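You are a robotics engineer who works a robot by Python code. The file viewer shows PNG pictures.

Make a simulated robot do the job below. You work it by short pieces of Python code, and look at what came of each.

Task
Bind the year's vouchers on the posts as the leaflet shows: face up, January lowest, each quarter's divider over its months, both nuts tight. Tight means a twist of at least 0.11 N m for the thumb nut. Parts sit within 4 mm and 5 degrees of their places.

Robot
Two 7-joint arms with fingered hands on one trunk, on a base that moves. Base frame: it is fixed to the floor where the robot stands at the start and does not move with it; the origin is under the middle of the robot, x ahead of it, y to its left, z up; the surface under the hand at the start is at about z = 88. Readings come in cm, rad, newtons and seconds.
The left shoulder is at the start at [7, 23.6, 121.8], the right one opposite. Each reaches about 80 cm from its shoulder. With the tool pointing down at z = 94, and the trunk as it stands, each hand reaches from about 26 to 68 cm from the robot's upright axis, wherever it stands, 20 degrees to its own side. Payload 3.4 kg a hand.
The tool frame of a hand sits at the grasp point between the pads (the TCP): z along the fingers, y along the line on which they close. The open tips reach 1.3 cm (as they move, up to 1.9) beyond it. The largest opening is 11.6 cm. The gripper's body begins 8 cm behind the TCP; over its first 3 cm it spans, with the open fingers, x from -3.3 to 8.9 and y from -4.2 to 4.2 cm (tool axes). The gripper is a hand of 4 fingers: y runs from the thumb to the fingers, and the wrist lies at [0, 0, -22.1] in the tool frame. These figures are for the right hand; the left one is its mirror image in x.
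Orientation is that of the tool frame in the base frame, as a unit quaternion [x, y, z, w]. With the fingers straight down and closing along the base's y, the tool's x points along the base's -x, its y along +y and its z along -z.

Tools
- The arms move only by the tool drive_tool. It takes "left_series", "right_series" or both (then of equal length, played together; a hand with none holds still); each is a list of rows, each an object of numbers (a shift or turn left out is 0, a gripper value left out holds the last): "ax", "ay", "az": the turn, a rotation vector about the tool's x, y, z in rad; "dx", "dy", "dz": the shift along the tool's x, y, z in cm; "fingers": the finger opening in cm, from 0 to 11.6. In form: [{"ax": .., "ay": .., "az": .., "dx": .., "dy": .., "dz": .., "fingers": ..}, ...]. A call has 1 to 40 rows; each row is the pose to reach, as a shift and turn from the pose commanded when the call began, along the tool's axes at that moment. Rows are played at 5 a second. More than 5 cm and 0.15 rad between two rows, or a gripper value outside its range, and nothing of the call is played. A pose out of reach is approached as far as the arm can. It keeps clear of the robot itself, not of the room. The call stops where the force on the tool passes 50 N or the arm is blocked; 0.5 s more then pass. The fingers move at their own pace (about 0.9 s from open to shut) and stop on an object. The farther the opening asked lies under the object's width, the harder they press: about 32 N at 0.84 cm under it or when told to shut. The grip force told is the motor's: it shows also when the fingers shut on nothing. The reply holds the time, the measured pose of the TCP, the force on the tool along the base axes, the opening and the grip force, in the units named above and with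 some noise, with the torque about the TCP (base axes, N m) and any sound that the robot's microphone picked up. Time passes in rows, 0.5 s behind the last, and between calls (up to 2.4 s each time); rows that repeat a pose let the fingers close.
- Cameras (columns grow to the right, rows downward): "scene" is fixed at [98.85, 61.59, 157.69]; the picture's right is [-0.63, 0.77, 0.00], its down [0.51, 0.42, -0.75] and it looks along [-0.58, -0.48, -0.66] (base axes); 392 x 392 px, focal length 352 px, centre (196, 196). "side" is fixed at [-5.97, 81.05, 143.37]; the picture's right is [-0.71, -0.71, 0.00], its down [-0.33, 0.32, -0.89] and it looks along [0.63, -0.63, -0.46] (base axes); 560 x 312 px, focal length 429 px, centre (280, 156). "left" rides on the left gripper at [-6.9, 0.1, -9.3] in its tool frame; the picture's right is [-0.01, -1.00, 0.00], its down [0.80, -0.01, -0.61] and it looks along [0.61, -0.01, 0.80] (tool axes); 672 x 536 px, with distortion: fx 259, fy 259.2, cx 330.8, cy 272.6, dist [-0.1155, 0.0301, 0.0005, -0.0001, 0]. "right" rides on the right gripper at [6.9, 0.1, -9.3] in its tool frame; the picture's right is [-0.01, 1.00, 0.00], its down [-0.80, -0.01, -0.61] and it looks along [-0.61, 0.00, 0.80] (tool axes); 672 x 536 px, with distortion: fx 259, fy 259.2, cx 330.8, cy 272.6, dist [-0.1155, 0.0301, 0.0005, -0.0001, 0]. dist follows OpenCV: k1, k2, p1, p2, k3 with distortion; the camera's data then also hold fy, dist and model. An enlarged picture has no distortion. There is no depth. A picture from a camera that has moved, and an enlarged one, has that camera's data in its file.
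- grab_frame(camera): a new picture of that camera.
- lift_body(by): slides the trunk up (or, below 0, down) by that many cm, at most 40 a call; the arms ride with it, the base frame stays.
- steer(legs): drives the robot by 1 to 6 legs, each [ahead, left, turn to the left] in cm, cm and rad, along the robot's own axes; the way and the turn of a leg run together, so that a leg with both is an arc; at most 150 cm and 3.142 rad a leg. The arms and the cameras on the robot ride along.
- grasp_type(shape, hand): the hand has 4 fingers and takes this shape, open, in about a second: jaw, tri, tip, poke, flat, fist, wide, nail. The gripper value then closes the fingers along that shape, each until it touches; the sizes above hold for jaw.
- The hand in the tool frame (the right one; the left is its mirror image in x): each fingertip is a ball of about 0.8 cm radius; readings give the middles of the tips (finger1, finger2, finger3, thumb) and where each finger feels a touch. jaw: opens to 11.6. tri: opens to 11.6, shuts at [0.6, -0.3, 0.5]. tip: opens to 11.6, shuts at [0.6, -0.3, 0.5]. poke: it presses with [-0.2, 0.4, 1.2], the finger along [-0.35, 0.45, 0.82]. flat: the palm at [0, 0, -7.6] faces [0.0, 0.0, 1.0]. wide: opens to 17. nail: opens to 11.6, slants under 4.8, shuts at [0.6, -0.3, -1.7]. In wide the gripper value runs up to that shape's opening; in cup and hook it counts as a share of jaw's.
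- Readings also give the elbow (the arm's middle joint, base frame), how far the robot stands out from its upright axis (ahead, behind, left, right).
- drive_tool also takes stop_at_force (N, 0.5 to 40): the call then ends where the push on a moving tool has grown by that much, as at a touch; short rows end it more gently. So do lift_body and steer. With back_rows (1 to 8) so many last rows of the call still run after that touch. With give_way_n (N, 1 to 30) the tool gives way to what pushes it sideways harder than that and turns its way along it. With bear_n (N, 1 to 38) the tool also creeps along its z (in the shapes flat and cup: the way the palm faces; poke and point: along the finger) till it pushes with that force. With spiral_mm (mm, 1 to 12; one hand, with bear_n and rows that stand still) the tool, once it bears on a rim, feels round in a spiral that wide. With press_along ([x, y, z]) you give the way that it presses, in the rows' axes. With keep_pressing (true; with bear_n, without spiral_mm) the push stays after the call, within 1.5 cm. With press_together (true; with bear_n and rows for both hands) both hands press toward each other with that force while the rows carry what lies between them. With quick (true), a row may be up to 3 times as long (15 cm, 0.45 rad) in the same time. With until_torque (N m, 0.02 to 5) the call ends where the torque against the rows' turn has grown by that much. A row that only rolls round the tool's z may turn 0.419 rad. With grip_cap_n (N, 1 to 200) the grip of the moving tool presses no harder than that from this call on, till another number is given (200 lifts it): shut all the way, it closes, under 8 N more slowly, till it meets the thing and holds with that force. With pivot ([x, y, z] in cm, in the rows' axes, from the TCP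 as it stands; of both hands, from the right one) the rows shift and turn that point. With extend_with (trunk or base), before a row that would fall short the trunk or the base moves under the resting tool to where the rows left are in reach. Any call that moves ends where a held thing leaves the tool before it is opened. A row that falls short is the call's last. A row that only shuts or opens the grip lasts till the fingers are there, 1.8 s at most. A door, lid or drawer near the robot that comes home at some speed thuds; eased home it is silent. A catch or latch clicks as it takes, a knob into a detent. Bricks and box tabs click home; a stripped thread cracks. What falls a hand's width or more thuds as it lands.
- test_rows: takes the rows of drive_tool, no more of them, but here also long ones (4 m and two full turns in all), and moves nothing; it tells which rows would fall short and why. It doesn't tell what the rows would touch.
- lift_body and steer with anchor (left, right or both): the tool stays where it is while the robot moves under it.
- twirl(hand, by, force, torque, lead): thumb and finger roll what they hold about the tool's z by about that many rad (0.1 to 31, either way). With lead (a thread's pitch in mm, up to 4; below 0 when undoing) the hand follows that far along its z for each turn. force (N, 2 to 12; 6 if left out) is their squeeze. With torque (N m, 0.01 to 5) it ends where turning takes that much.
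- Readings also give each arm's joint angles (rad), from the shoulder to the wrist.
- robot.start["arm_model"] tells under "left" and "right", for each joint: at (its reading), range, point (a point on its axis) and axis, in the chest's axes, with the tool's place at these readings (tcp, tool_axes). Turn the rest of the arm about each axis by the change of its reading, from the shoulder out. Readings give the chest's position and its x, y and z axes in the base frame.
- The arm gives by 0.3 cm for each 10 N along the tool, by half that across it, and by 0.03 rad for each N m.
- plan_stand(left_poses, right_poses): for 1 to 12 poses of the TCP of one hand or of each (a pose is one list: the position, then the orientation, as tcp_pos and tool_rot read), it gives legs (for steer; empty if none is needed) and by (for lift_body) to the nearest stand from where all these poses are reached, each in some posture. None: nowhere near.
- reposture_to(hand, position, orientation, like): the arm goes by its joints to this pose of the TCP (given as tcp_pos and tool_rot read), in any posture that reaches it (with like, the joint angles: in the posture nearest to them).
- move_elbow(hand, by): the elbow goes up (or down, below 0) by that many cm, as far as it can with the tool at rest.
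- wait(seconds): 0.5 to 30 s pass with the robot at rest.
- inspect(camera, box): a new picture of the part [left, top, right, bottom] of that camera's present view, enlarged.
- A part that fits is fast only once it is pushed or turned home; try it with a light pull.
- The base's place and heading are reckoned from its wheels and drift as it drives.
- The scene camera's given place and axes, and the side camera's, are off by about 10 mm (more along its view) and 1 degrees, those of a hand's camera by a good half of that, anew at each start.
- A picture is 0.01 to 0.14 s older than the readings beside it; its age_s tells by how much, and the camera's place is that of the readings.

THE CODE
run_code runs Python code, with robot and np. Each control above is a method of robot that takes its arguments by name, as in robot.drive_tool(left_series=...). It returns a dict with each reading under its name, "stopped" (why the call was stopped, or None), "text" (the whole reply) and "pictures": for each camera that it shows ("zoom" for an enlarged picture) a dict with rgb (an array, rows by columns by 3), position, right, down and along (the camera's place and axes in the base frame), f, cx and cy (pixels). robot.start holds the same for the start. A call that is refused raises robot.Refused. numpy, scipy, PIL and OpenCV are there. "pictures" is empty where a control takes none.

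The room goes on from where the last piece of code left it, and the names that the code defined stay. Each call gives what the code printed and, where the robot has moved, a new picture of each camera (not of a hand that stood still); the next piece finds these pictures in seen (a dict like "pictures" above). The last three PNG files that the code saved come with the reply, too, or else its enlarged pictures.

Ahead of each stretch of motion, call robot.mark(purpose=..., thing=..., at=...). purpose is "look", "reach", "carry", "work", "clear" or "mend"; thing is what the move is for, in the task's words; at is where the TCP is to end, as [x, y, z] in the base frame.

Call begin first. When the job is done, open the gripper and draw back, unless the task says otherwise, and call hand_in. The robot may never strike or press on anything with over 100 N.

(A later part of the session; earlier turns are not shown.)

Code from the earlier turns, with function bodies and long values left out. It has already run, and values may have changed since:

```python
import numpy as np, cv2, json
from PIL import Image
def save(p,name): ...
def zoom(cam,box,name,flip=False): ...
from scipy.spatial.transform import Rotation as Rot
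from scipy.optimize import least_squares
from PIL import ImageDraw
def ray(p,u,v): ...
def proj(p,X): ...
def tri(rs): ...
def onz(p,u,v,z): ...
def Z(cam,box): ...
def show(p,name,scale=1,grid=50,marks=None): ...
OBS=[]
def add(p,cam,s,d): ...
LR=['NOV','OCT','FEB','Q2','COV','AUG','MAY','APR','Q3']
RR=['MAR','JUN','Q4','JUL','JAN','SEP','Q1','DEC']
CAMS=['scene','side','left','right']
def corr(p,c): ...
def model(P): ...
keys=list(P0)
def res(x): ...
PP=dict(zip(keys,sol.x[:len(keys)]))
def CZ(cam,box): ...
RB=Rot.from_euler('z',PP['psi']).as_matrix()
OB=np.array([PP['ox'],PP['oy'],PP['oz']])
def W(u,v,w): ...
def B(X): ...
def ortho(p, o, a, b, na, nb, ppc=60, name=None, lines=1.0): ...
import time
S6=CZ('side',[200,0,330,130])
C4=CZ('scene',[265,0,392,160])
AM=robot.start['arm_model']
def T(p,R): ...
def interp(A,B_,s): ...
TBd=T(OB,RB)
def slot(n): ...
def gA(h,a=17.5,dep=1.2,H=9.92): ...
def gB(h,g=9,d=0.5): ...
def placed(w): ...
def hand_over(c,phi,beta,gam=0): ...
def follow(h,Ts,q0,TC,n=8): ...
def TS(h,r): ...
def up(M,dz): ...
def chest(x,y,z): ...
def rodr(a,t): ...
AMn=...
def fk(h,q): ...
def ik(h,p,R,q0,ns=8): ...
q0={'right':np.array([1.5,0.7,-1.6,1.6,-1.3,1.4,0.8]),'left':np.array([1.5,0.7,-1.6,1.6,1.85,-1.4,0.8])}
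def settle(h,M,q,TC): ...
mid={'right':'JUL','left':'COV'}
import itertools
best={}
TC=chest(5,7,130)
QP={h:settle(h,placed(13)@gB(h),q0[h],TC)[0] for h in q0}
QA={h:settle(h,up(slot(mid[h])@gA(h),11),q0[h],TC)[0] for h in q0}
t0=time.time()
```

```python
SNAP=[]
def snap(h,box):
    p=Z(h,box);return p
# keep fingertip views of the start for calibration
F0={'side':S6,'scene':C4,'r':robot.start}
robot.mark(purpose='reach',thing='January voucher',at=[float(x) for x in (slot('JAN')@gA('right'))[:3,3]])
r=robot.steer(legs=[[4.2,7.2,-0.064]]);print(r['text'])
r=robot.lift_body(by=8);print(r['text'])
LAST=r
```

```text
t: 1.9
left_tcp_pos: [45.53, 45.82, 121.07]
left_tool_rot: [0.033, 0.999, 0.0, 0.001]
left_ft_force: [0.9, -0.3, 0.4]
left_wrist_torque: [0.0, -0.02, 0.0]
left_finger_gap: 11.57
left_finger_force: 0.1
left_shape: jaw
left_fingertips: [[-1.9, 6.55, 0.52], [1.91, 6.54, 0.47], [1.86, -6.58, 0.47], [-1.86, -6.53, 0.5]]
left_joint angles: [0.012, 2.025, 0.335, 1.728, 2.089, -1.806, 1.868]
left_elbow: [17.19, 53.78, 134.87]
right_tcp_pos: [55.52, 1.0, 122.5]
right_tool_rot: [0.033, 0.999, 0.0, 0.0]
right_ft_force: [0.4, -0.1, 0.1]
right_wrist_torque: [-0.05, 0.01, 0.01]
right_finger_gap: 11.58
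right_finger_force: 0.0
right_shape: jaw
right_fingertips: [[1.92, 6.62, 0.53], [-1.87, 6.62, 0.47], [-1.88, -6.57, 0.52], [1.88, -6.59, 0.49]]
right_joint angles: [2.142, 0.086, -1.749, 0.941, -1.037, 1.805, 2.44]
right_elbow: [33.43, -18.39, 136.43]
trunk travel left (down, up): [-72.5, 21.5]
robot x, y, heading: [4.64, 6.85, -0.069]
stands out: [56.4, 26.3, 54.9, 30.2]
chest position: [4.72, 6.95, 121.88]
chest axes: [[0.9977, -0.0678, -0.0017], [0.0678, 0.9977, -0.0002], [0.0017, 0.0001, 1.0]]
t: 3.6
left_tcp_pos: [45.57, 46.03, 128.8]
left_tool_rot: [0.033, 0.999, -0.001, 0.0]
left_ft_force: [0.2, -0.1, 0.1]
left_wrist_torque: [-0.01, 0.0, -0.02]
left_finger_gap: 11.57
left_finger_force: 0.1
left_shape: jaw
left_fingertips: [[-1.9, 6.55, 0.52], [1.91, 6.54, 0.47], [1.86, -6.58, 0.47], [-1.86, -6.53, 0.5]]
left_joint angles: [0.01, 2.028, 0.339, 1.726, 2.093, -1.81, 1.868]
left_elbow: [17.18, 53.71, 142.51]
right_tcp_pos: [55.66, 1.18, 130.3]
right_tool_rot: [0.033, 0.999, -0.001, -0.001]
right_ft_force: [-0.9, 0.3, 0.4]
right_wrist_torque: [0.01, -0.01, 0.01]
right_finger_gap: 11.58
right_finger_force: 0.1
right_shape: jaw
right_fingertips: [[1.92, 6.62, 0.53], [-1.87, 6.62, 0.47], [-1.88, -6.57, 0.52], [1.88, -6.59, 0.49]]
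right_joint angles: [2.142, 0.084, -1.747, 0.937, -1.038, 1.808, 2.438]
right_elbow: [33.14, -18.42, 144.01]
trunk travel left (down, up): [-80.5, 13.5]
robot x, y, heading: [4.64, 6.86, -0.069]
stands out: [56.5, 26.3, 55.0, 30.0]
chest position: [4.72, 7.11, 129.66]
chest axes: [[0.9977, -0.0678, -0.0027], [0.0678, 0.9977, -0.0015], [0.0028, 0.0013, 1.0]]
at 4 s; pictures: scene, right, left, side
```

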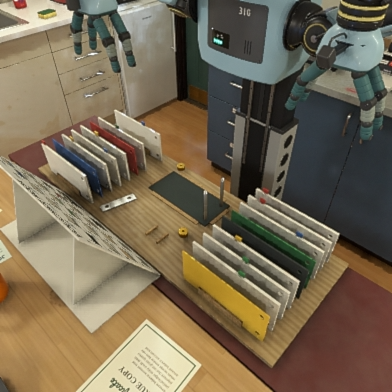

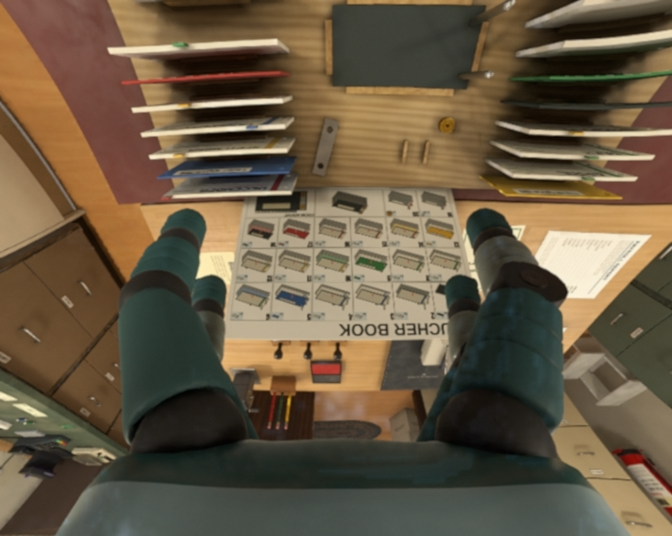

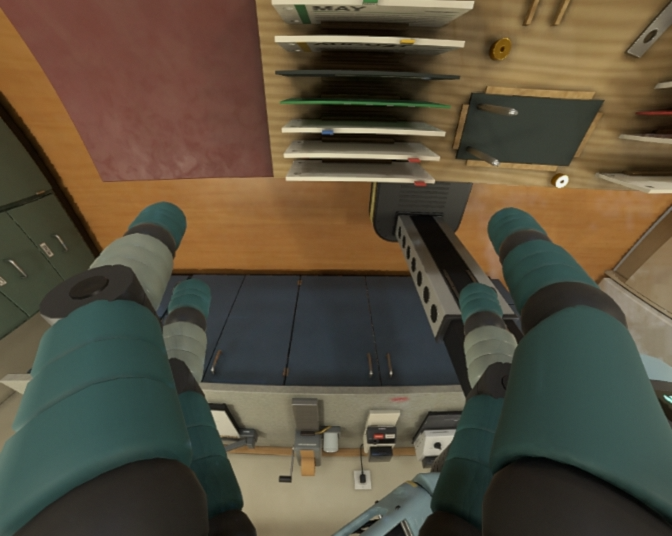

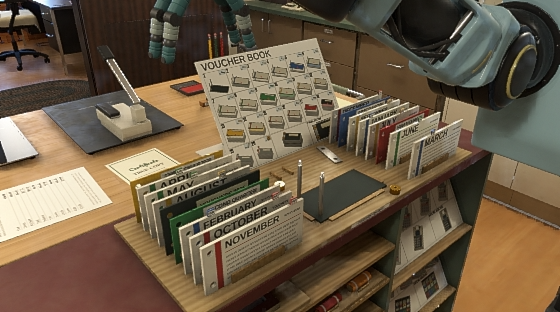

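```python
S7=CZ('side',[190,35,340,170]);show(S7,'a.png',2.2,0)
R5=Z('right',[100,0,520,215]);show(R5,'b.png',2)
L7=Z('left',[265,0,672,200]);show(L7,'c.png',2)
print(R5['f'],L7['f'])
```

```text
369.4 381.8
at 4 s; pictures: a.png, b.png, c.png
```

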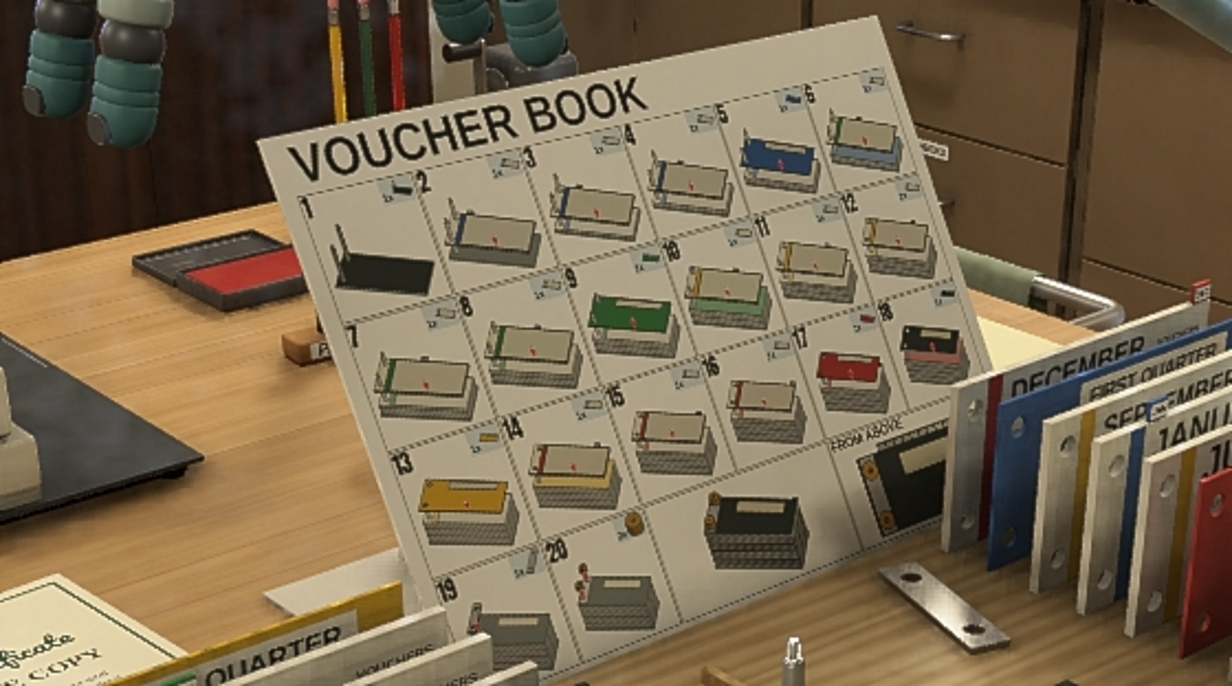

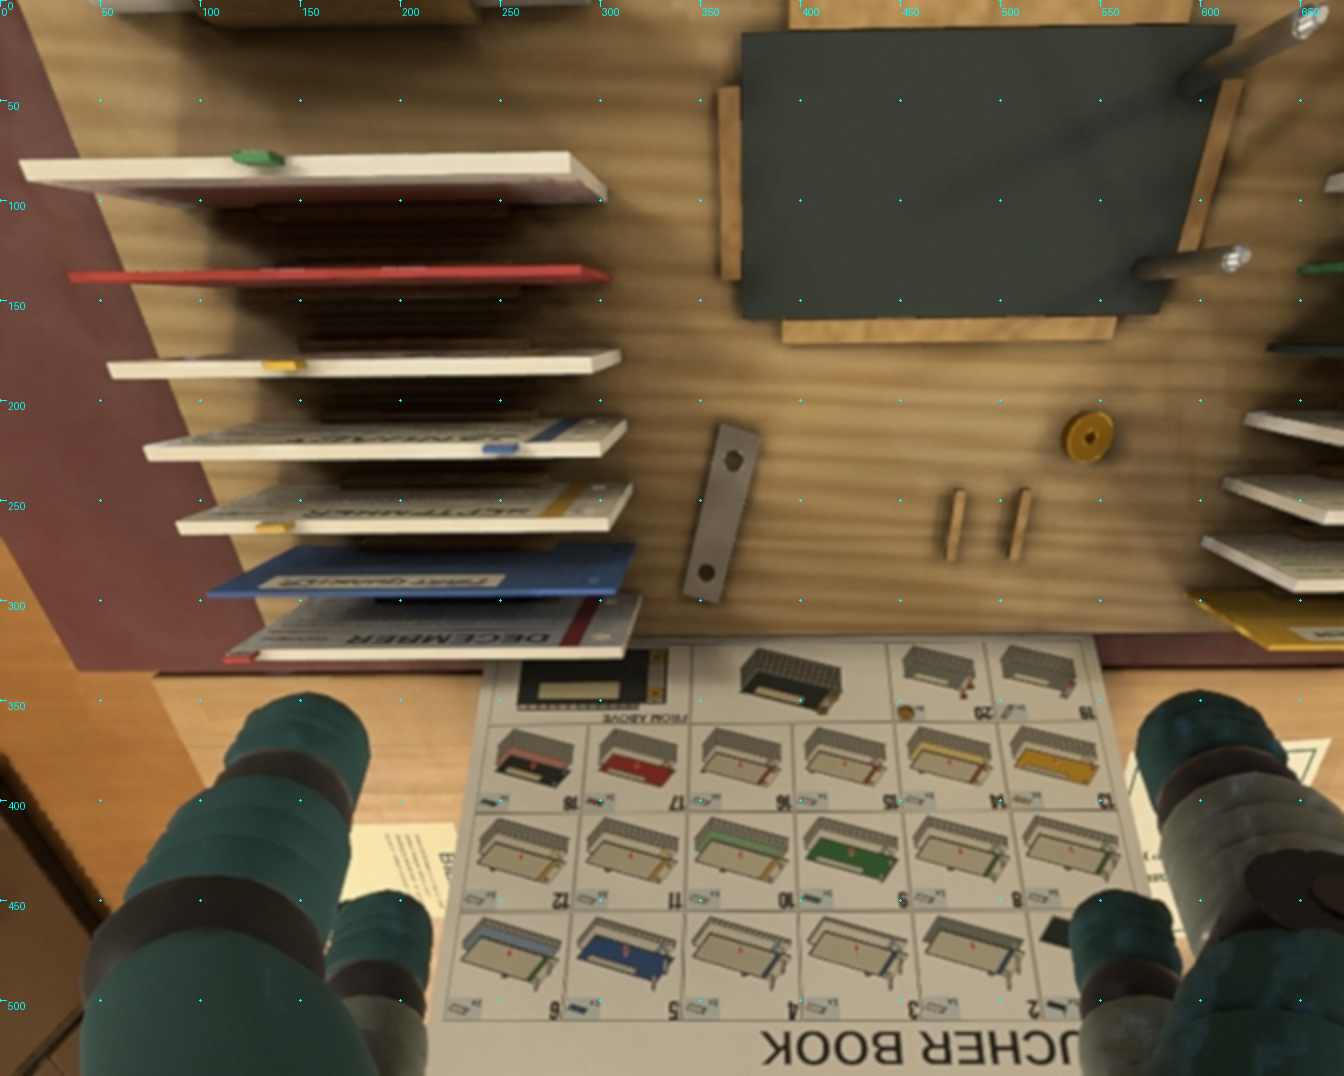

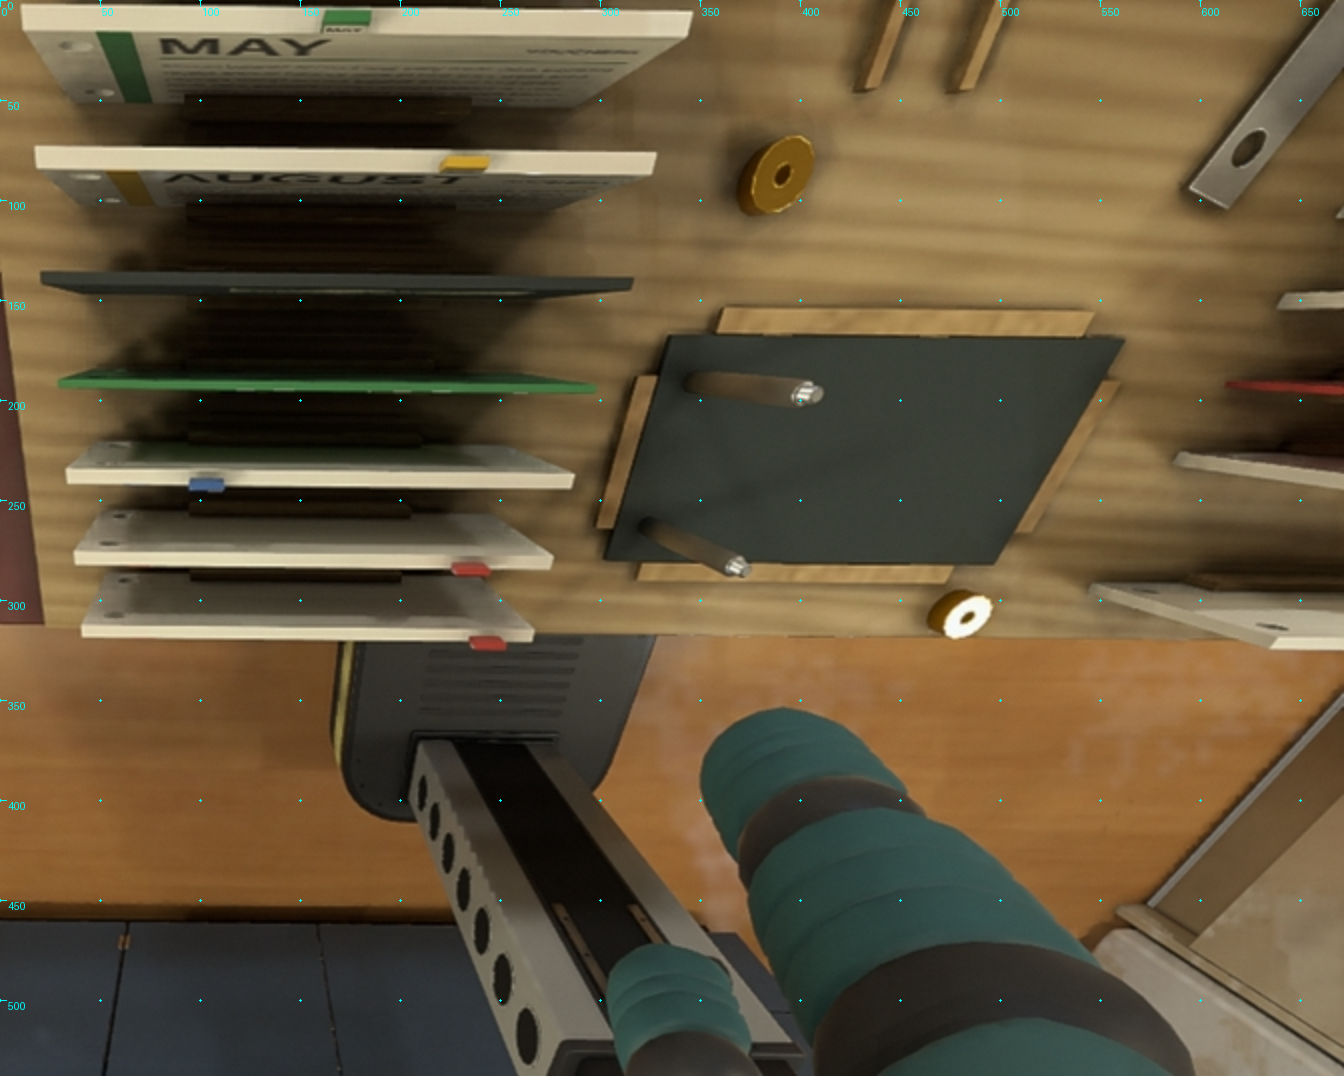

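```python
OB2=[]  # (picture, cam, group, key, u, v)
for p,cam,k,u,v in OBS: OB2.append((p,cam,cam+'0',k,u,v))
def add2(p,cam,g,s,d):
    for k,(u,v) in d.items(): OB2.append((p,cam,g,k,u/s,v/s))
add2(R5,'right','right1',2,dict(JUN_e=(22,170),JUN_h=(571,162),Q4_e=(70,277),Q4_h=(581,270),JUL_e=(109,371),JUL_h=(591,366),JAN_e=(146,453),JAN_h=(600,449),SEP_e=(179,527),SEP_h=(609,524),Q1_e=(208,594),Q1_h=(616,592),DEC_h=(623,653),NR=(742,33),NL=(1235,25),FR=(743,319),FL=(1158,313),pN=(1321,14),pF=(1242,256),nutF=(1090,438),barN=(733,460),barF=(706,572)))
add2(L7,'left','left1',2,dict(MAY_h=(22,17),MAY_e=(690,24),AUG_h=(36,157),AUG_e=(655,163),COV_h=(41,278),COV_e=(632,284),Q2_h=(59,383),Q2_e=(596,388),FEB_h=(67,476),FEB_e=(573,481),OCT_h=(75,557),OCT_e=(552,562),NOV_h=(82,631),NOV_e=(533,635),FL=(669,336),FR=(1125,340),NL=(605,559),NR=(994,564),pF=(816,394),pN=(744,569),nutF=(783,175),nutN=(967,617),barN=(1248,148)))
def corrc(p,c):  # correction in the camera's own axes
    q=dict(p);A=np.c_[p['right'],p['down'],p['along']];R=A@Rot.from_rotvec(c[3:6]).as_matrix()
    q['position']=p['position']+A@c[:3];q['right'],q['down'],q['along']=R.T
    return q
TIPOBS=[] # (picture, cam, X in readings frame, u, v, old frame?)
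def calib(verbose=True):
    global PP,CM,RB,OB,TBd,GN,BO
    groups=sorted({o[2] for o in OB2 if o[1] in('left','right')})
    byp={}
    for p,cam,g,k,u,v in OB2: byp.setdefault(id(p),[p,cam,g,[],[]]);byp[id(p)][3].append(k);byp[id(p)][4].append((u,v))
    nk=len(keys)
    def res(x):
        P=dict(zip(keys,x[:nk]));c=x[nk:nk+24].reshape(4,6);bo=x[nk+24:nk+27];gn=x[nk+27:].reshape(-1,6);M=model(P);r=[]
        for p,cam,g,ks,uv in byp.values():
            q=corrc(p,c[CAMS.index(cam)])
            if g in groups:
                q=corrc(q,gn[groups.index(g)])
                if g in('left0','right0'):
                    Rz=Rot.from_euler('z',bo[2]).as_matrix();q['position']=Rz@q['position']+[bo[0],bo[1],0]
                    for k in('right','down','along'): q[k]=Rz@q[k]
            r+=list(((proj(q,np.array([M[k] for k in ks]))-np.array(uv))/0.6).ravel())
        for p,cam,X,u,v,sg in TIPOBS:
            r+=list((proj(corrc(p,c[CAMS.index(cam)]),X)[0]-[u,v])/sg)
        for i in range(4):
            s=1 if i<2 else 0.55
            r+=list(c[i,:3]/(0.7*s))+list(c[i,3:]/(0.012*s))
        r+=list(bo/[0.3,0.3,0.005])+list((gn/[.05,.05,.05,.0015,.0015,.0015]).ravel())
        return np.array(r)
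    s=least_squares(res,np.r_[[PP[k] for k in keys],np.zeros(27+6*len(groups))],loss='soft_l1',f_scale=2)
    PP=dict(zip(keys,s.x[:nk]));CM=dict(zip(CAMS,s.x[nk:nk+24].reshape(4,6)));BO=s.x[nk+24:nk+27];GN=dict(zip(groups,s.x[nk+27:].reshape(-1,6)))
    RB=Rot.from_euler('z',PP['psi']).as_matrix();OB=np.array([PP['ox'],PP['oy'],PP['oz']]);TBd=T(OB,RB)
    sd=np.sqrt(np.diag(np.linalg.inv(s.jac.T@s.jac)))
    if verbose:
        print(' | '.join('%s %.3f %.3f'%(k,PP[k],sd[i]) for i,k in enumerate(keys)))
        for i,k in enumerate(CAMS): print(k,CM[k],sd[nk+6*i:nk+6*i+6])
        print('base',BO);print(GN);print('rms',np.sqrt((s.fun[:2*len(OB2)]**2).mean())*.6, 'tips',s.fun[2*len(OB2):2*len(OB2)+2*len(TIPOBS)])
calib()
def CZ(cam,box): return corrc(Z(cam,box),CM[cam])
def ortho_T(p,M,na,nb,ppc=60,name=None,lines=1.0,a=(1,0,0),b=(0,1,0),o=(0,0,0)):
    s=na[0]+(np.arange(int((na[1]-na[0])*ppc))+.5)/ppc;t=nb[0]+(np.arange(int((nb[1]-nb[0])*ppc))+.5)/ppc
    S,T_=np.meshgrid(s,t);X=np.array(o)[None]+S.reshape(-1,1)*np.array(a)+T_.reshape(-1,1)*np.array(b)
    uv=proj(p,M[:3,3]+X@M[:3,:3].T).reshape(len(t),len(s),2).astype(np.float32)-0.5
    im=cv2.remap(p['rgb'],uv[...,0].copy(),uv[...,1].copy(),cv2.INTER_CUBIC)
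    I=Image.fromarray(im);d=ImageDraw.Draw(I)
    if lines:
        for x in np.arange(np.ceil(na[0]/lines)*lines,na[1],lines):
            d.text(((x-na[0])*ppc+2,2),'%g'%round(x,2),fill=(0,255,255))
            for y in np.arange(np.ceil(nb[0]/lines)*lines,nb[1],lines):
                px,py=(x-na[0])*ppc,(y-nb[0])*ppc
                d.line([(px-2,py),(px+2,py)],fill=(0,255,255));d.line([(px,py-2),(px,py+2)],fill=(0,255,255))
        for y in np.arange(np.ceil(nb[0]/lines)*lines,nb[1],lines): d.text((2,(y-nb[0])*ppc+2),'%g'%round(y,2),fill=(0,255,255))
    if name: I.save(name)
    return I
# ---- paths
def dist_rows(A,B_,vl=4.4,va=0.13):
    return max(np.linalg.norm(A[:3,3]-B_[:3,3])/vl,Rot.from_matrix(A[:3,:3].T@B_[:3,:3]).magnitude()/va)
def dense(Ts,rad=3.0):
    # corner-rounded dense path; returns poses and the index of the leg for each
    out=[Ts[0]];leg=[0];n=len(Ts)-1
    if np.isscalar(rad): rad=[rad]*(n+1)
    Ls=[max(np.linalg.norm(Ts[i+1][:3,3]-Ts[i][:3,3]),1e-6) for i in range(n)]
    for i in range(n):
        s0=min(rad[i]/Ls[i],0.5) if i>0 else 0;s1=1-min(rad[i+1]/Ls[i],0.5) if i<n-1 else 1
        for s in np.linspace(s0,s1,41)[1:]: out.append(interp(Ts[i],Ts[i+1],s));leg.append(i)
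        if i<n-1:
            a=interp(Ts[i],Ts[i+1],s1);b=interp(Ts[i+1],Ts[i+2],min(rad[i+1]/Ls[i+1],0.5))
            for s in np.linspace(0,1,21)[1:]: out.append(interp(interp(a,Ts[i+1],s),interp(Ts[i+1],b,s),s));leg.append(i if s<=.5 else i+1)
    return out,leg
def timed(Ts,sp=1.0,rad=3.0,acc=0.4):
    D,leg=dense(Ts,rad)
    if np.isscalar(sp): sp=[sp]*(len(Ts)-1)
    ds=np.array([dist_rows(a,b) for a,b in zip(D[:-1],D[1:])])+1e-9
    v=np.array([sp[l] for l in leg],float);v[0]=v[-1]=0.04
    for i in range(len(ds)): v[i+1]=min(v[i+1],np.sqrt(v[i]**2+2*acc*ds[i]))
    for i in range(len(ds))[::-1]: v[i]=min(v[i],np.sqrt(v[i+1]**2+2*acc*ds[i]))
    t=np.r_[0,np.cumsum(ds/((v[1:]+v[:-1])/2))]
    return D,t
def sample(D,t,N):
    out=[]
    for tt in np.linspace(0,t[-1],N+1)[1:]:
        i=min(np.searchsorted(t,tt),len(t)-1);i=max(i,1);out.append(interp(D[i-1],D[i],(tt-t[i-1])/(t[i]-t[i-1])))
    return out
CMD={h:TS(h,LAST) for h in('left','right')}
def torows(h,P,f=None):
    inv=np.linalg.inv(CMD[h]);rows=[]
    for i,M in enumerate(P):
        D=inv@M;a=Rot.from_matrix(D[:3,:3]).as_rotvec()
        row=dict(dx=float(D[0,3]),dy=float(D[1,3]),dz=float(D[2,3]),ax=float(a[0]),ay=float(a[1]),az=float(a[2]))
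        if f is not None:
            fi=f if np.isscalar(f) else f[i]
            if fi is not None: row['fingers']=float(fi)
        rows.append(row)
    return rows
def plan(h,Ts,sp=1.0,rad=3.0,N=None,acc=0.4):
    D,t=timed([CMD[h]]+list(Ts),sp,rad,acc)
    return sample(D,t,max(int(np.ceil(t[-1])),1,N or 0))
def test(**kw):
    a={h+'_series':torows(h,P) for h,P in kw.items()}
    r=robot.test_rows(**a);return r['text']
def brief(r,hs=('left','right')):
    s='t=%.1f stopped=%s'%(r['t'],r['stopped'])
    for h in hs:
        M=TS(h,r);e=M[:3,3]-CMD[h][:3,3];er=Rot.from_matrix(M[:3,:3]@CMD[h][:3,:3].T).as_rotvec()
        s+='\n %s B%s err%s %s F%s Tq%s gap %.2f/%.1fN q%s'%(h,B(M[:3,3]).round(2),(e@RB).round(2),(er@RB).round(3),r[h+'_ft_force'],r[h+'_wrist_torque'],r[h+'_finger_gap'],r[h+'_finger_force'],np.round(r[h+'_joint angles'],2))
    known=('t:','left_','right_','trunk travel','robot x','stands out','chest ')
    ex=[l for l in r['text'].split('\n') if not l.startswith(known) or 'touch' in l]
    if ex: s+='\n '+' / '.join(ex)
    print(s)
def play(left=None,right=None,fl=None,fr=None,quiet=False,**kw):
    global LAST
    P={h:p for h,p in(('left',left),('right',right)) if p is not None};F={'left':fl,'right':fr}
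    n=max(len(p) for p in P.values());a={}
    for h in P:
        p=list(P[h]);f=F[h]
        if f is not None and not np.isscalar(f): f=list(f)+[f[-1]]*(n-len(f))
        p+= [p[-1]]*(n-len(p));a[h+'_series']=torows(h,p,f)
    r=robot.drive_tool(**a,**kw);LAST=r
    for h in P:
        M=TS(h,r)
        if r['stopped'] or 'bear_n' in kw or 'give_way_n' in kw or np.linalg.norm(M[:3,3]-P[h][-1][:3,3])>0.6: CMD[h]=M
        else: CMD[h]=P[h][-1]
    if not quiet: brief(r,list(P))
    return r
HO={'right':lambda:hand_over((2,-26,20),-0.7,0.8),'left':lambda:hand_over((0,0,21),1.0,0.75)}
def back(M,d): return M@T([0,0,-d],np.eye(3))
Pr=plan('right',[up(slot('JAN')@gA('right'),6),slot('JAN')@gA('right'),up(slot('JAN')@gA('right'),12),HO['right']()@gA('right')])
print(len(Pr),test(right=Pr))
Pl=plan('left',[back(HO['right']()@gB('left'),8),HO['right']()@gB('left'),placed(13)@gB('left'),placed(1.5)@gB('left')])
print(len(Pl),test(left=Pl[:40]))
```

```text
ox 45.345 0.283 | oy 22.406 0.266 | oz 89.629 0.391 | psi -0.067 0.004 | ph 10.802 0.062 | ps 6.568 0.037 | plw 10.269 0.056 | plL 22.275 0.121 | ple 1.690 0.016 | plz 0.485 0.024 | cL 21.839 0.118 | cH 9.948 0.057 | vL 30.321 0.164 | vR -27.434 0.148 | cLc 22.189 0.129 | cHc 10.315 0.076 | vC 30.515 0.166 | nNu -7.839 0.045 | nNv -20.058 0.110 | nFu 10.753 0.062 | nFv -0.737 0.028 | nz 1.361 0.030 | bNu 11.841 0.067 | bNv -21.145 0.117 | bFu 18.153 0.102 | bFv -22.984 0.128 | bz 0.495 0.033 | uNOV -6.491 0.039 | uOCT -3.200 0.024 | uFEB 0.072 0.015 | uQ2 3.367 0.023 | uCOV 6.649 0.043 | uAUG 9.960 0.057 | uMAY 13.246 0.073 | uAPR 16.545 0.095 | uQ3 19.788 0.112 | uMAR -6.461 0.051 | uJUN 0.109 0.018 | uQ4 3.395 0.026 | uJUL 6.683 0.041 | uJAN 9.962 0.057 | uSEP 13.248 0.074 | uQ1 16.537 0.092 | uDEC 19.845 0.110
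scene [-0.599 -0.516 -0.564 -0.032 -0.003  0.005] [0.355 0.296 0.419 0.001 0.003 0.003]
side [-0.635 -0.206  0.566 -0.006 -0.004 -0.004] [0.391 0.343 0.444 0.001 0.003 0.002]
left [-0.234 -0.004  1.223  0.004 -0.006 -0.005] [0.266 0.258 0.318 0.002 0.003 0.003]
right [-0.152  0.224 -0.259 -0.008 -0.    -0.003] [0.307 0.317 0.271 0.001 0.003 0.003]
base [ 0.131 -0.041 -0.002]
{'left0': array([ 0.029, -0.071,  0.058,  0.001, -0.   , -0.001]), 'left1': array([-0.033,  0.071, -0.043, -0.001,  0.   ,  0.   ]), 'right0': array([ 0.027,  0.041, -0.097, -0.001, -0.001, -0.001]), 'right1': array([-0.029, -0.036,  0.087,  0.   ,  0.001,  0.   ])}
rms 0.46314115758861985 tips []
26 every row is in reach
right fingertips at the last pose, as now bent (base frame): [[37.9, -8.4, 116.8], [40.5, -5.6, 116.8], [47.1, -12.0, 107.4], [44.5, -14.8, 107.4]]
32 left hand would fall short: row 14, 15, 20, 21, 22, 23, 24, 25, 26, 27, 29, 30, 31, 32 (row 14: joint 4 at its end (1 is at the shoulder); short by 2.6 cm and 0.122 rad; another posture of the arm reaches the last pose; with extend_with the robot looks for a place from which the rows are in reach)
left fingertips at the last pose, as now bent (base frame): [[51.1, 12.4, 91.3], [51.4, 16.2, 91.3], [38.2, 17.1, 91.3], [38.0, 13.3, 91.3]]
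at 4 s; pictures: scene, side
```

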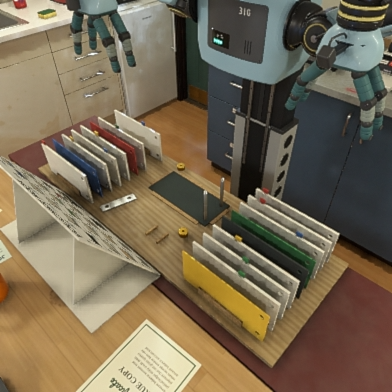

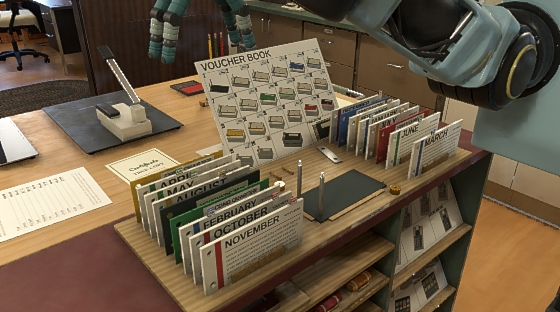

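```python
def mark(purpose,thing,M): robot.mark(purpose=purpose,thing=thing,at=[round(float(x),1) for x in M[:3,3]])
G=slot('JAN')@gA('right')
mark('reach','January voucher',G)
Pr=plan('right',[up(G,10),up(G,4)],[1,0.6],rad=4)
print(len(Pr))
r=play(right=Pr,fr=list(np.linspace(11,1.7,len(Pr)-3)))
print(r['right_fingertips'])
R6=Z('right',[230,0,430,330]);show(R6,'a.png',1.8)
S8=CZ('side',[330,50,470,190]);show(S8,'b.png',2)
C5=CZ('scene',[20,60,150,210]);show(C5,'c.png',2.3)
```

```text
16
t=7.9 stopped=None
 right B[  9.84 -45.1   13.13] err[-0.12 -0.17  0.4 ] [-0.001 -0.001 -0.001] F[0.7, 0.1, -0.3] Tq[-0.02, 0.0, 0.03] gap 1.71/0.1N q[ 1.7   0.95 -1.9   1.68 -1.52  1.34  0.72]
 right joints allow a turn about the tool's z of: [2.269, -3.665]
[[1.89, 1.61, 0.38], [-1.87, 1.6, 0.4], [-1.88, -1.56, 0.36], [1.92, -1.71, 0.53]]
at 8 s; pictures: scene, right, side, a.png, b.png, c.png
```

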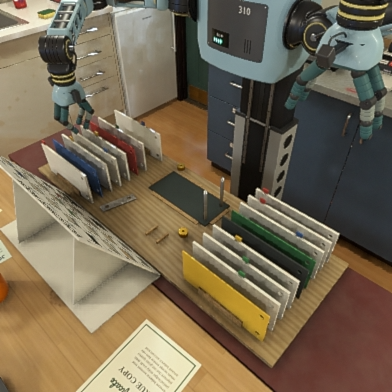

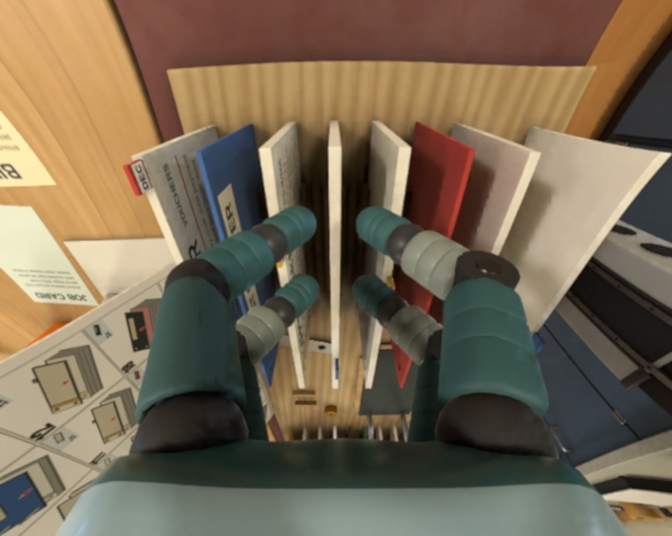

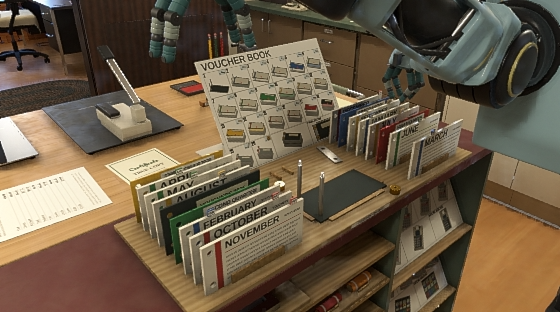

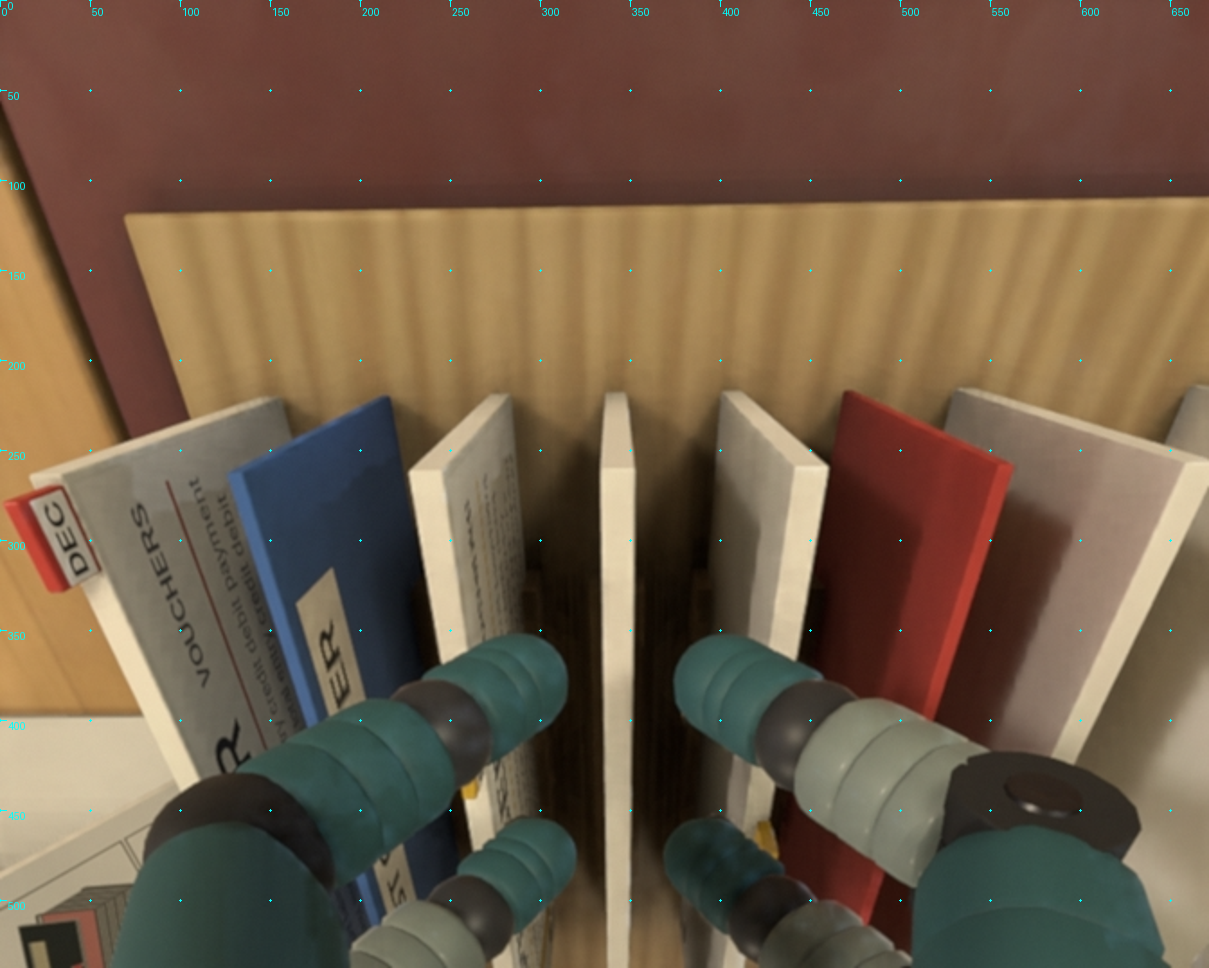

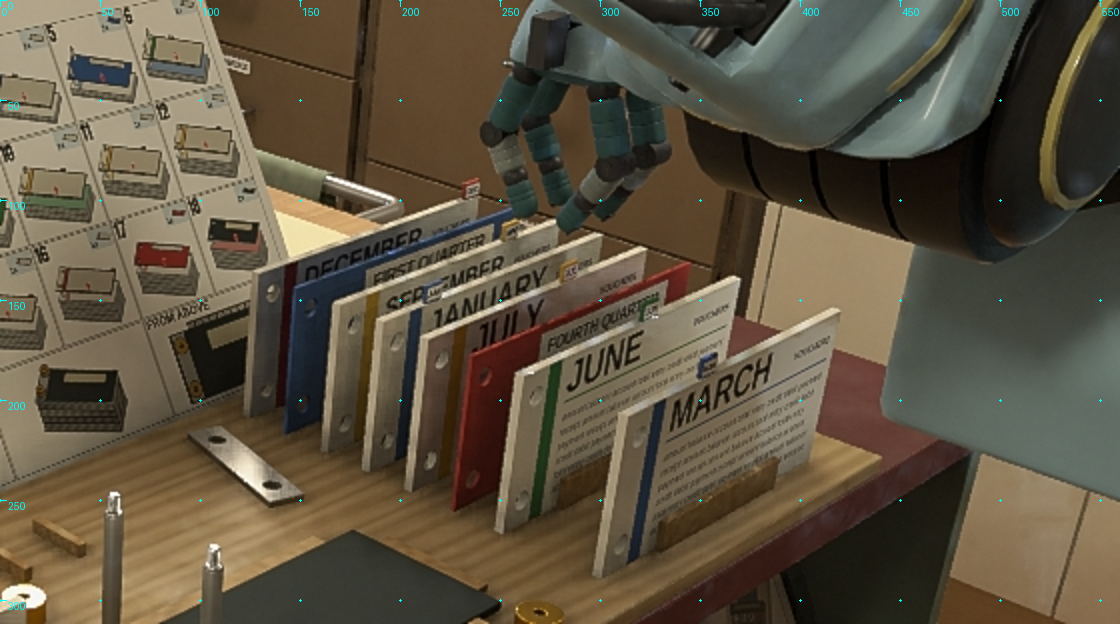

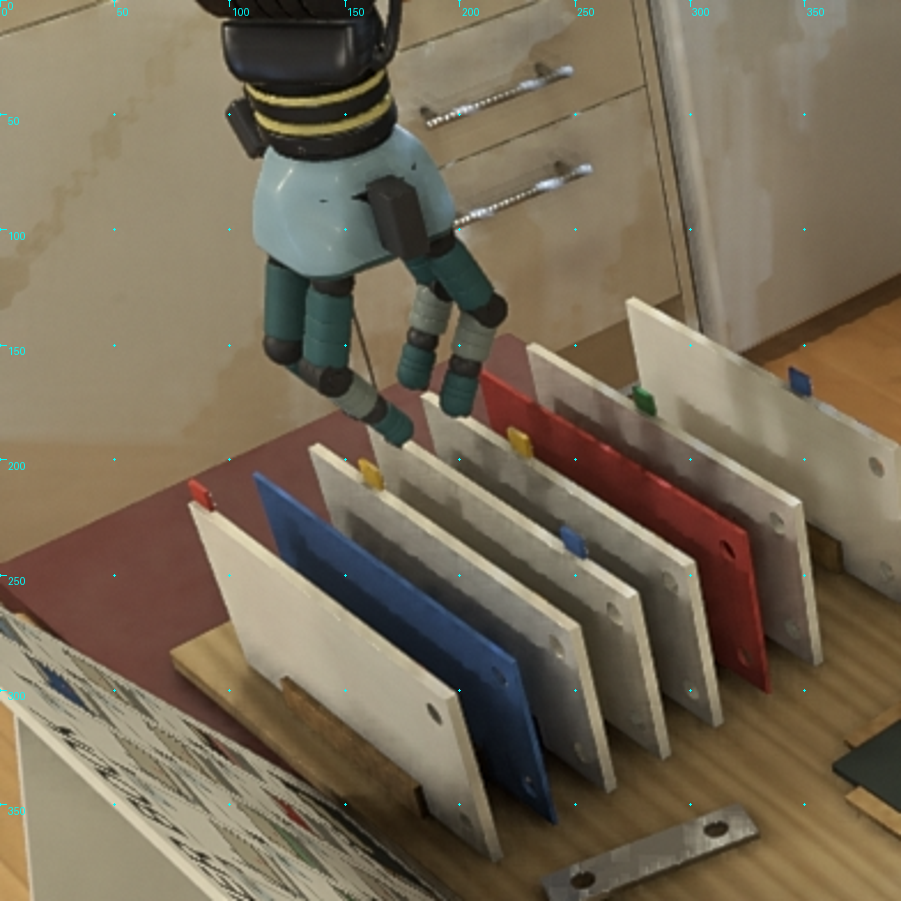

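```python
_model=model
def model(P):
    M=_model(P)
    for n in LR+RR: M[n+'_f']=M[n+'_e']-(M[n+'_h']-M[n+'_b'])
    return M
add2(R6,'right','right2',1.8,dict(DEC_e=(46,474),Q1_e=(236,472),SEP_e=(426,470),JAN_e=(617,468),JUL_e=(811,465),Q4_e=(1005,464),JUN_e=(1200,461),DEC_f=(272,398),Q1_f=(385,397),SEP_f=(499,395),JAN_f=(616,393),JUL_f=(733,392),Q4_f=(850,391),JUN_f=(969,389)))
def tipsW(h,r=None):
    r=r or LAST;M=TS(h,r);return np.array(r[h+'_fingertips'])@M[:3,:3].T+M[:3,3]
tw=tipsW('right')
R7=Z('right',[270,300,400,450]);show(R7,'a.png',1.5)
def boxat(cam,X,half):
    p=corrc(robot.grab_frame(camera=cam)['pictures'][cam],CM[cam]);u,v=proj(p,X)[0];H,Wd=p['rgb'].shape[:2]
    hx,hy=(half,half) if np.isscalar(half) else half
    return [max(0,u-hx),max(0,v-hy),min(Wd,u+hx),min(H,v+hy)]
S9=Z('side',boxat('side',tw.mean(0),(46,26)));show(S9,'b.png',2)
C6=Z('scene',boxat('scene',tw.mean(0),32));show(C6,'c.png',2.5,25)
print(proj(corrc(S9,CM['side']),tw)*2,proj(corrc(C6,CM['scene']),tw)*2.5,proj(corrc(R6,CM['right']),tw)*1.8,sep='\n')
print(S9['f']*2*.8/110,C6['f']*2.5*.8/110)
```

```text
[[676.355 317.171]
 [580.244 354.436]
 [465.904 316.846]
 [556.659 286.403]]
[[514.814 431.901]
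 [623.839 503.423]
 [482.061 567.69 ]
 [367.887 504.84 ]]
[[717.223 681.133]
 [698.711 858.433]
 [533.633 860.577]
 [507.702 675.994]]
37.405090909090916 39.19090909090909
at 8 s; pictures: a.png, b.png, c.png
```

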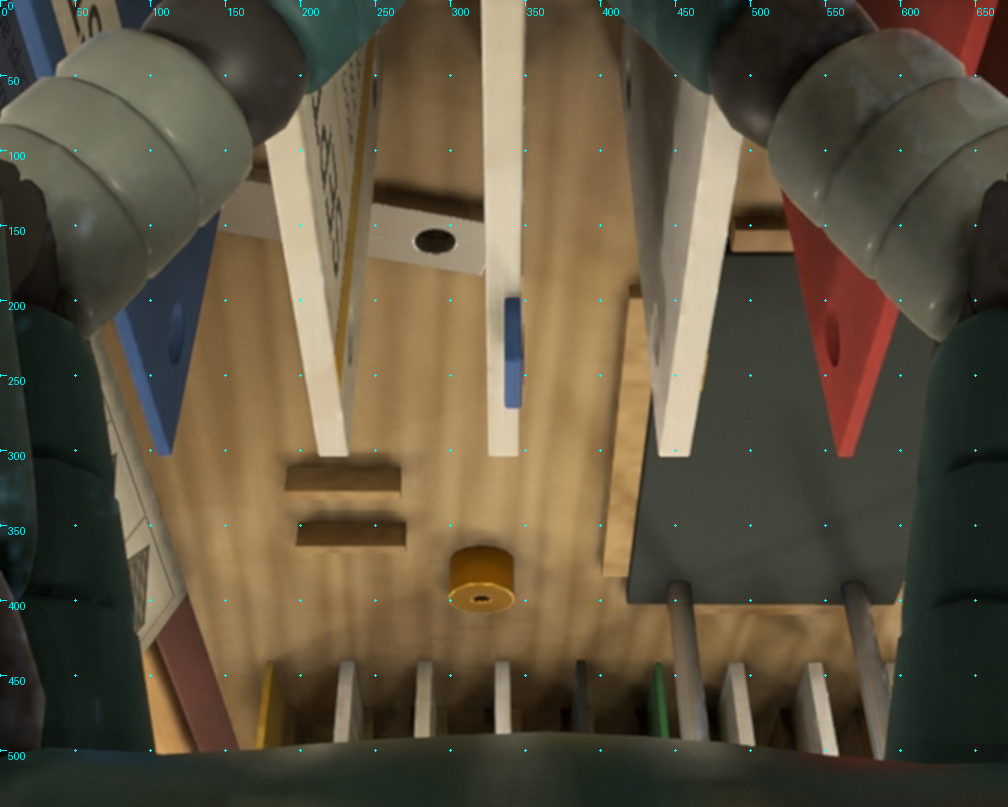

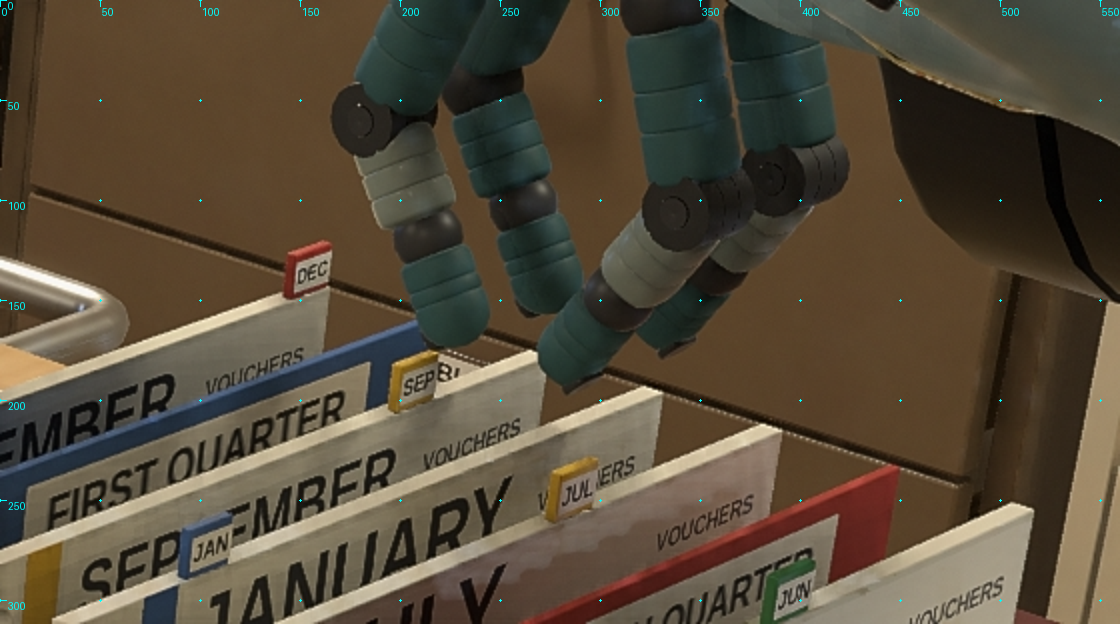

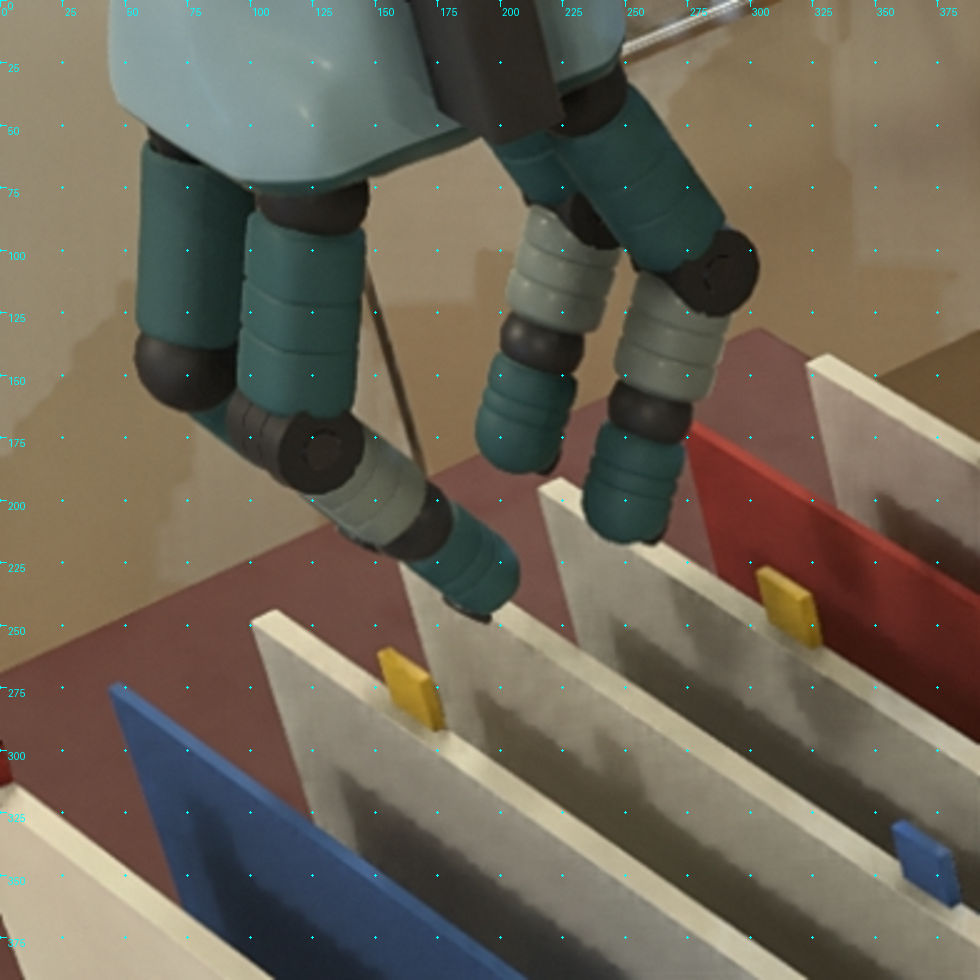

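```python
add2(R7,'right','right2',1.5,dict(Q1_h=(165,454),SEP_h=(334,456),JAN_h=(504,456),JUL_h=(675,456),Q4_h=(845,456),barN=(434,241),nutF=(482,599),FL=(630,603),Q3_f=(270,661),APR_f=(346,661),MAY_f=(425,661),AUG_f=(502,661),COV_f=(581,660),Q2_f=(658,662),FEB_f=(737,663),OCT_f=(815,663)))
Mr=TS('right',LAST);tn=np.array([[1.9,1.62,.42],[-1.9,1.62,.42],[-1.9,-1.62,.42],[1.9,-1.62,.42]])@Mr[:3,:3].T+Mr[:3,3]
for p,cam,s,d,sg in((S9,'side',2,{0:(670,320),1:(574,355),2:(453,313),3:(549,283)},2.5),(C6,'scene',2.5,{0:(519,432),1:(625,502),2:(480,575)},2),(R6,'right',1.8,{0:(722,681),1:(703,857),2:(538,856),3:(520,680)},2.5)):
    for i,(u,v) in d.items(): TIPOBS.append((p,cam,tn[i],u/s,v/s,sg))
calib()
pr=corrc(robot.grab_frame(camera='right')['pictures']['right'],CM['right'])
ortho_T(pr,Mr,(-7,7),(-6,2.5),70,'a.png',1,a=(0,1,0),b=(0,0,1),o=(1.9,0,0))
ortho_T(pr,Mr,(-7,7),(-6,2.5),70,'b.png',1,a=(0,1,0),b=(0,0,1),o=(-1.9,0,0))
```

```text
ox 45.235 0.109 | oy 22.440 0.084 | oz 89.463 0.060 | psi -0.067 0.002 | ph 10.865 0.029 | ps 6.606 0.017 | plw 10.327 0.024 | plL 22.398 0.050 | ple 1.702 0.013 | plz 0.484 0.019 | cL 21.983 0.045 | cH 9.995 0.027 | vL 30.505 0.063 | vR -27.581 0.057 | cLc 22.336 0.067 | cHc 10.360 0.056 | vC 30.698 0.068 | nNu -7.889 0.022 | nNv -20.166 0.047 | nFu 10.811 0.029 | nFv -0.739 0.027 | nz 1.367 0.022 | bNu 11.919 0.030 | bNv -21.273 0.049 | bFu 18.257 0.049 | bFv -23.115 0.058 | bz 0.475 0.024 | uNOV -6.527 0.022 | uOCT -3.212 0.017 | uFEB 0.080 0.015 | uQ2 3.398 0.015 | uCOV 6.703 0.025 | uAUG 10.036 0.029 | uMAY 13.337 0.034 | uAPR 16.672 0.044 | uQ3 19.927 0.049 | uMAR -6.506 0.040 | uJUN 0.107 0.017 | uQ4 3.412 0.017 | uJUL 6.710 0.021 | uJAN 10.021 0.025 | uSEP 13.325 0.031 | uQ1 16.624 0.037 | uDEC 19.939 0.045
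scene [-0.629 -0.435 -0.969 -0.032 -0.002  0.005] [0.239 0.114 0.201 0.001 0.002 0.002]
side [-0.648 -0.098 -0.005 -0.006 -0.004 -0.003] [0.283 0.099 0.249 0.001 0.002 0.001]
left [-0.375  0.073  1.159  0.004 -0.007 -0.005] [0.13  0.145 0.111 0.002 0.002 0.002]
right [-0.233  0.264 -0.404 -0.007 -0.001 -0.002] [0.04  0.037 0.07  0.001 0.002 0.002]
base [ 0.066 -0.061 -0.002]
{'left0': array([ 0.032, -0.094,  0.072,  0.002, -0.   , -0.001]), 'left1': array([-0.039,  0.097, -0.054, -0.001,  0.   ,  0.   ]), 'right0': array([ 0.029,  0.01 , -0.046, -0.002, -0.   , -0.001]), 'right1': array([-0.022, -0.041,  0.105, -0.   ,  0.001,  0.   ]), 'right2': array([-0.005,  0.025, -0.035,  0.002, -0.001,  0.001])}
rms 0.48658003338216776 tips [-0.413 -0.796 -0.467 -0.435  0.437  0.616  0.567 -0.483 -0.363  0.594  0.475  0.778  0.563 -0.36   0.001 -0.313  0.148  0.071 -0.266  0.399 -0.042  0.16 ]
at 8 s; pictures: a.png, b.png
```

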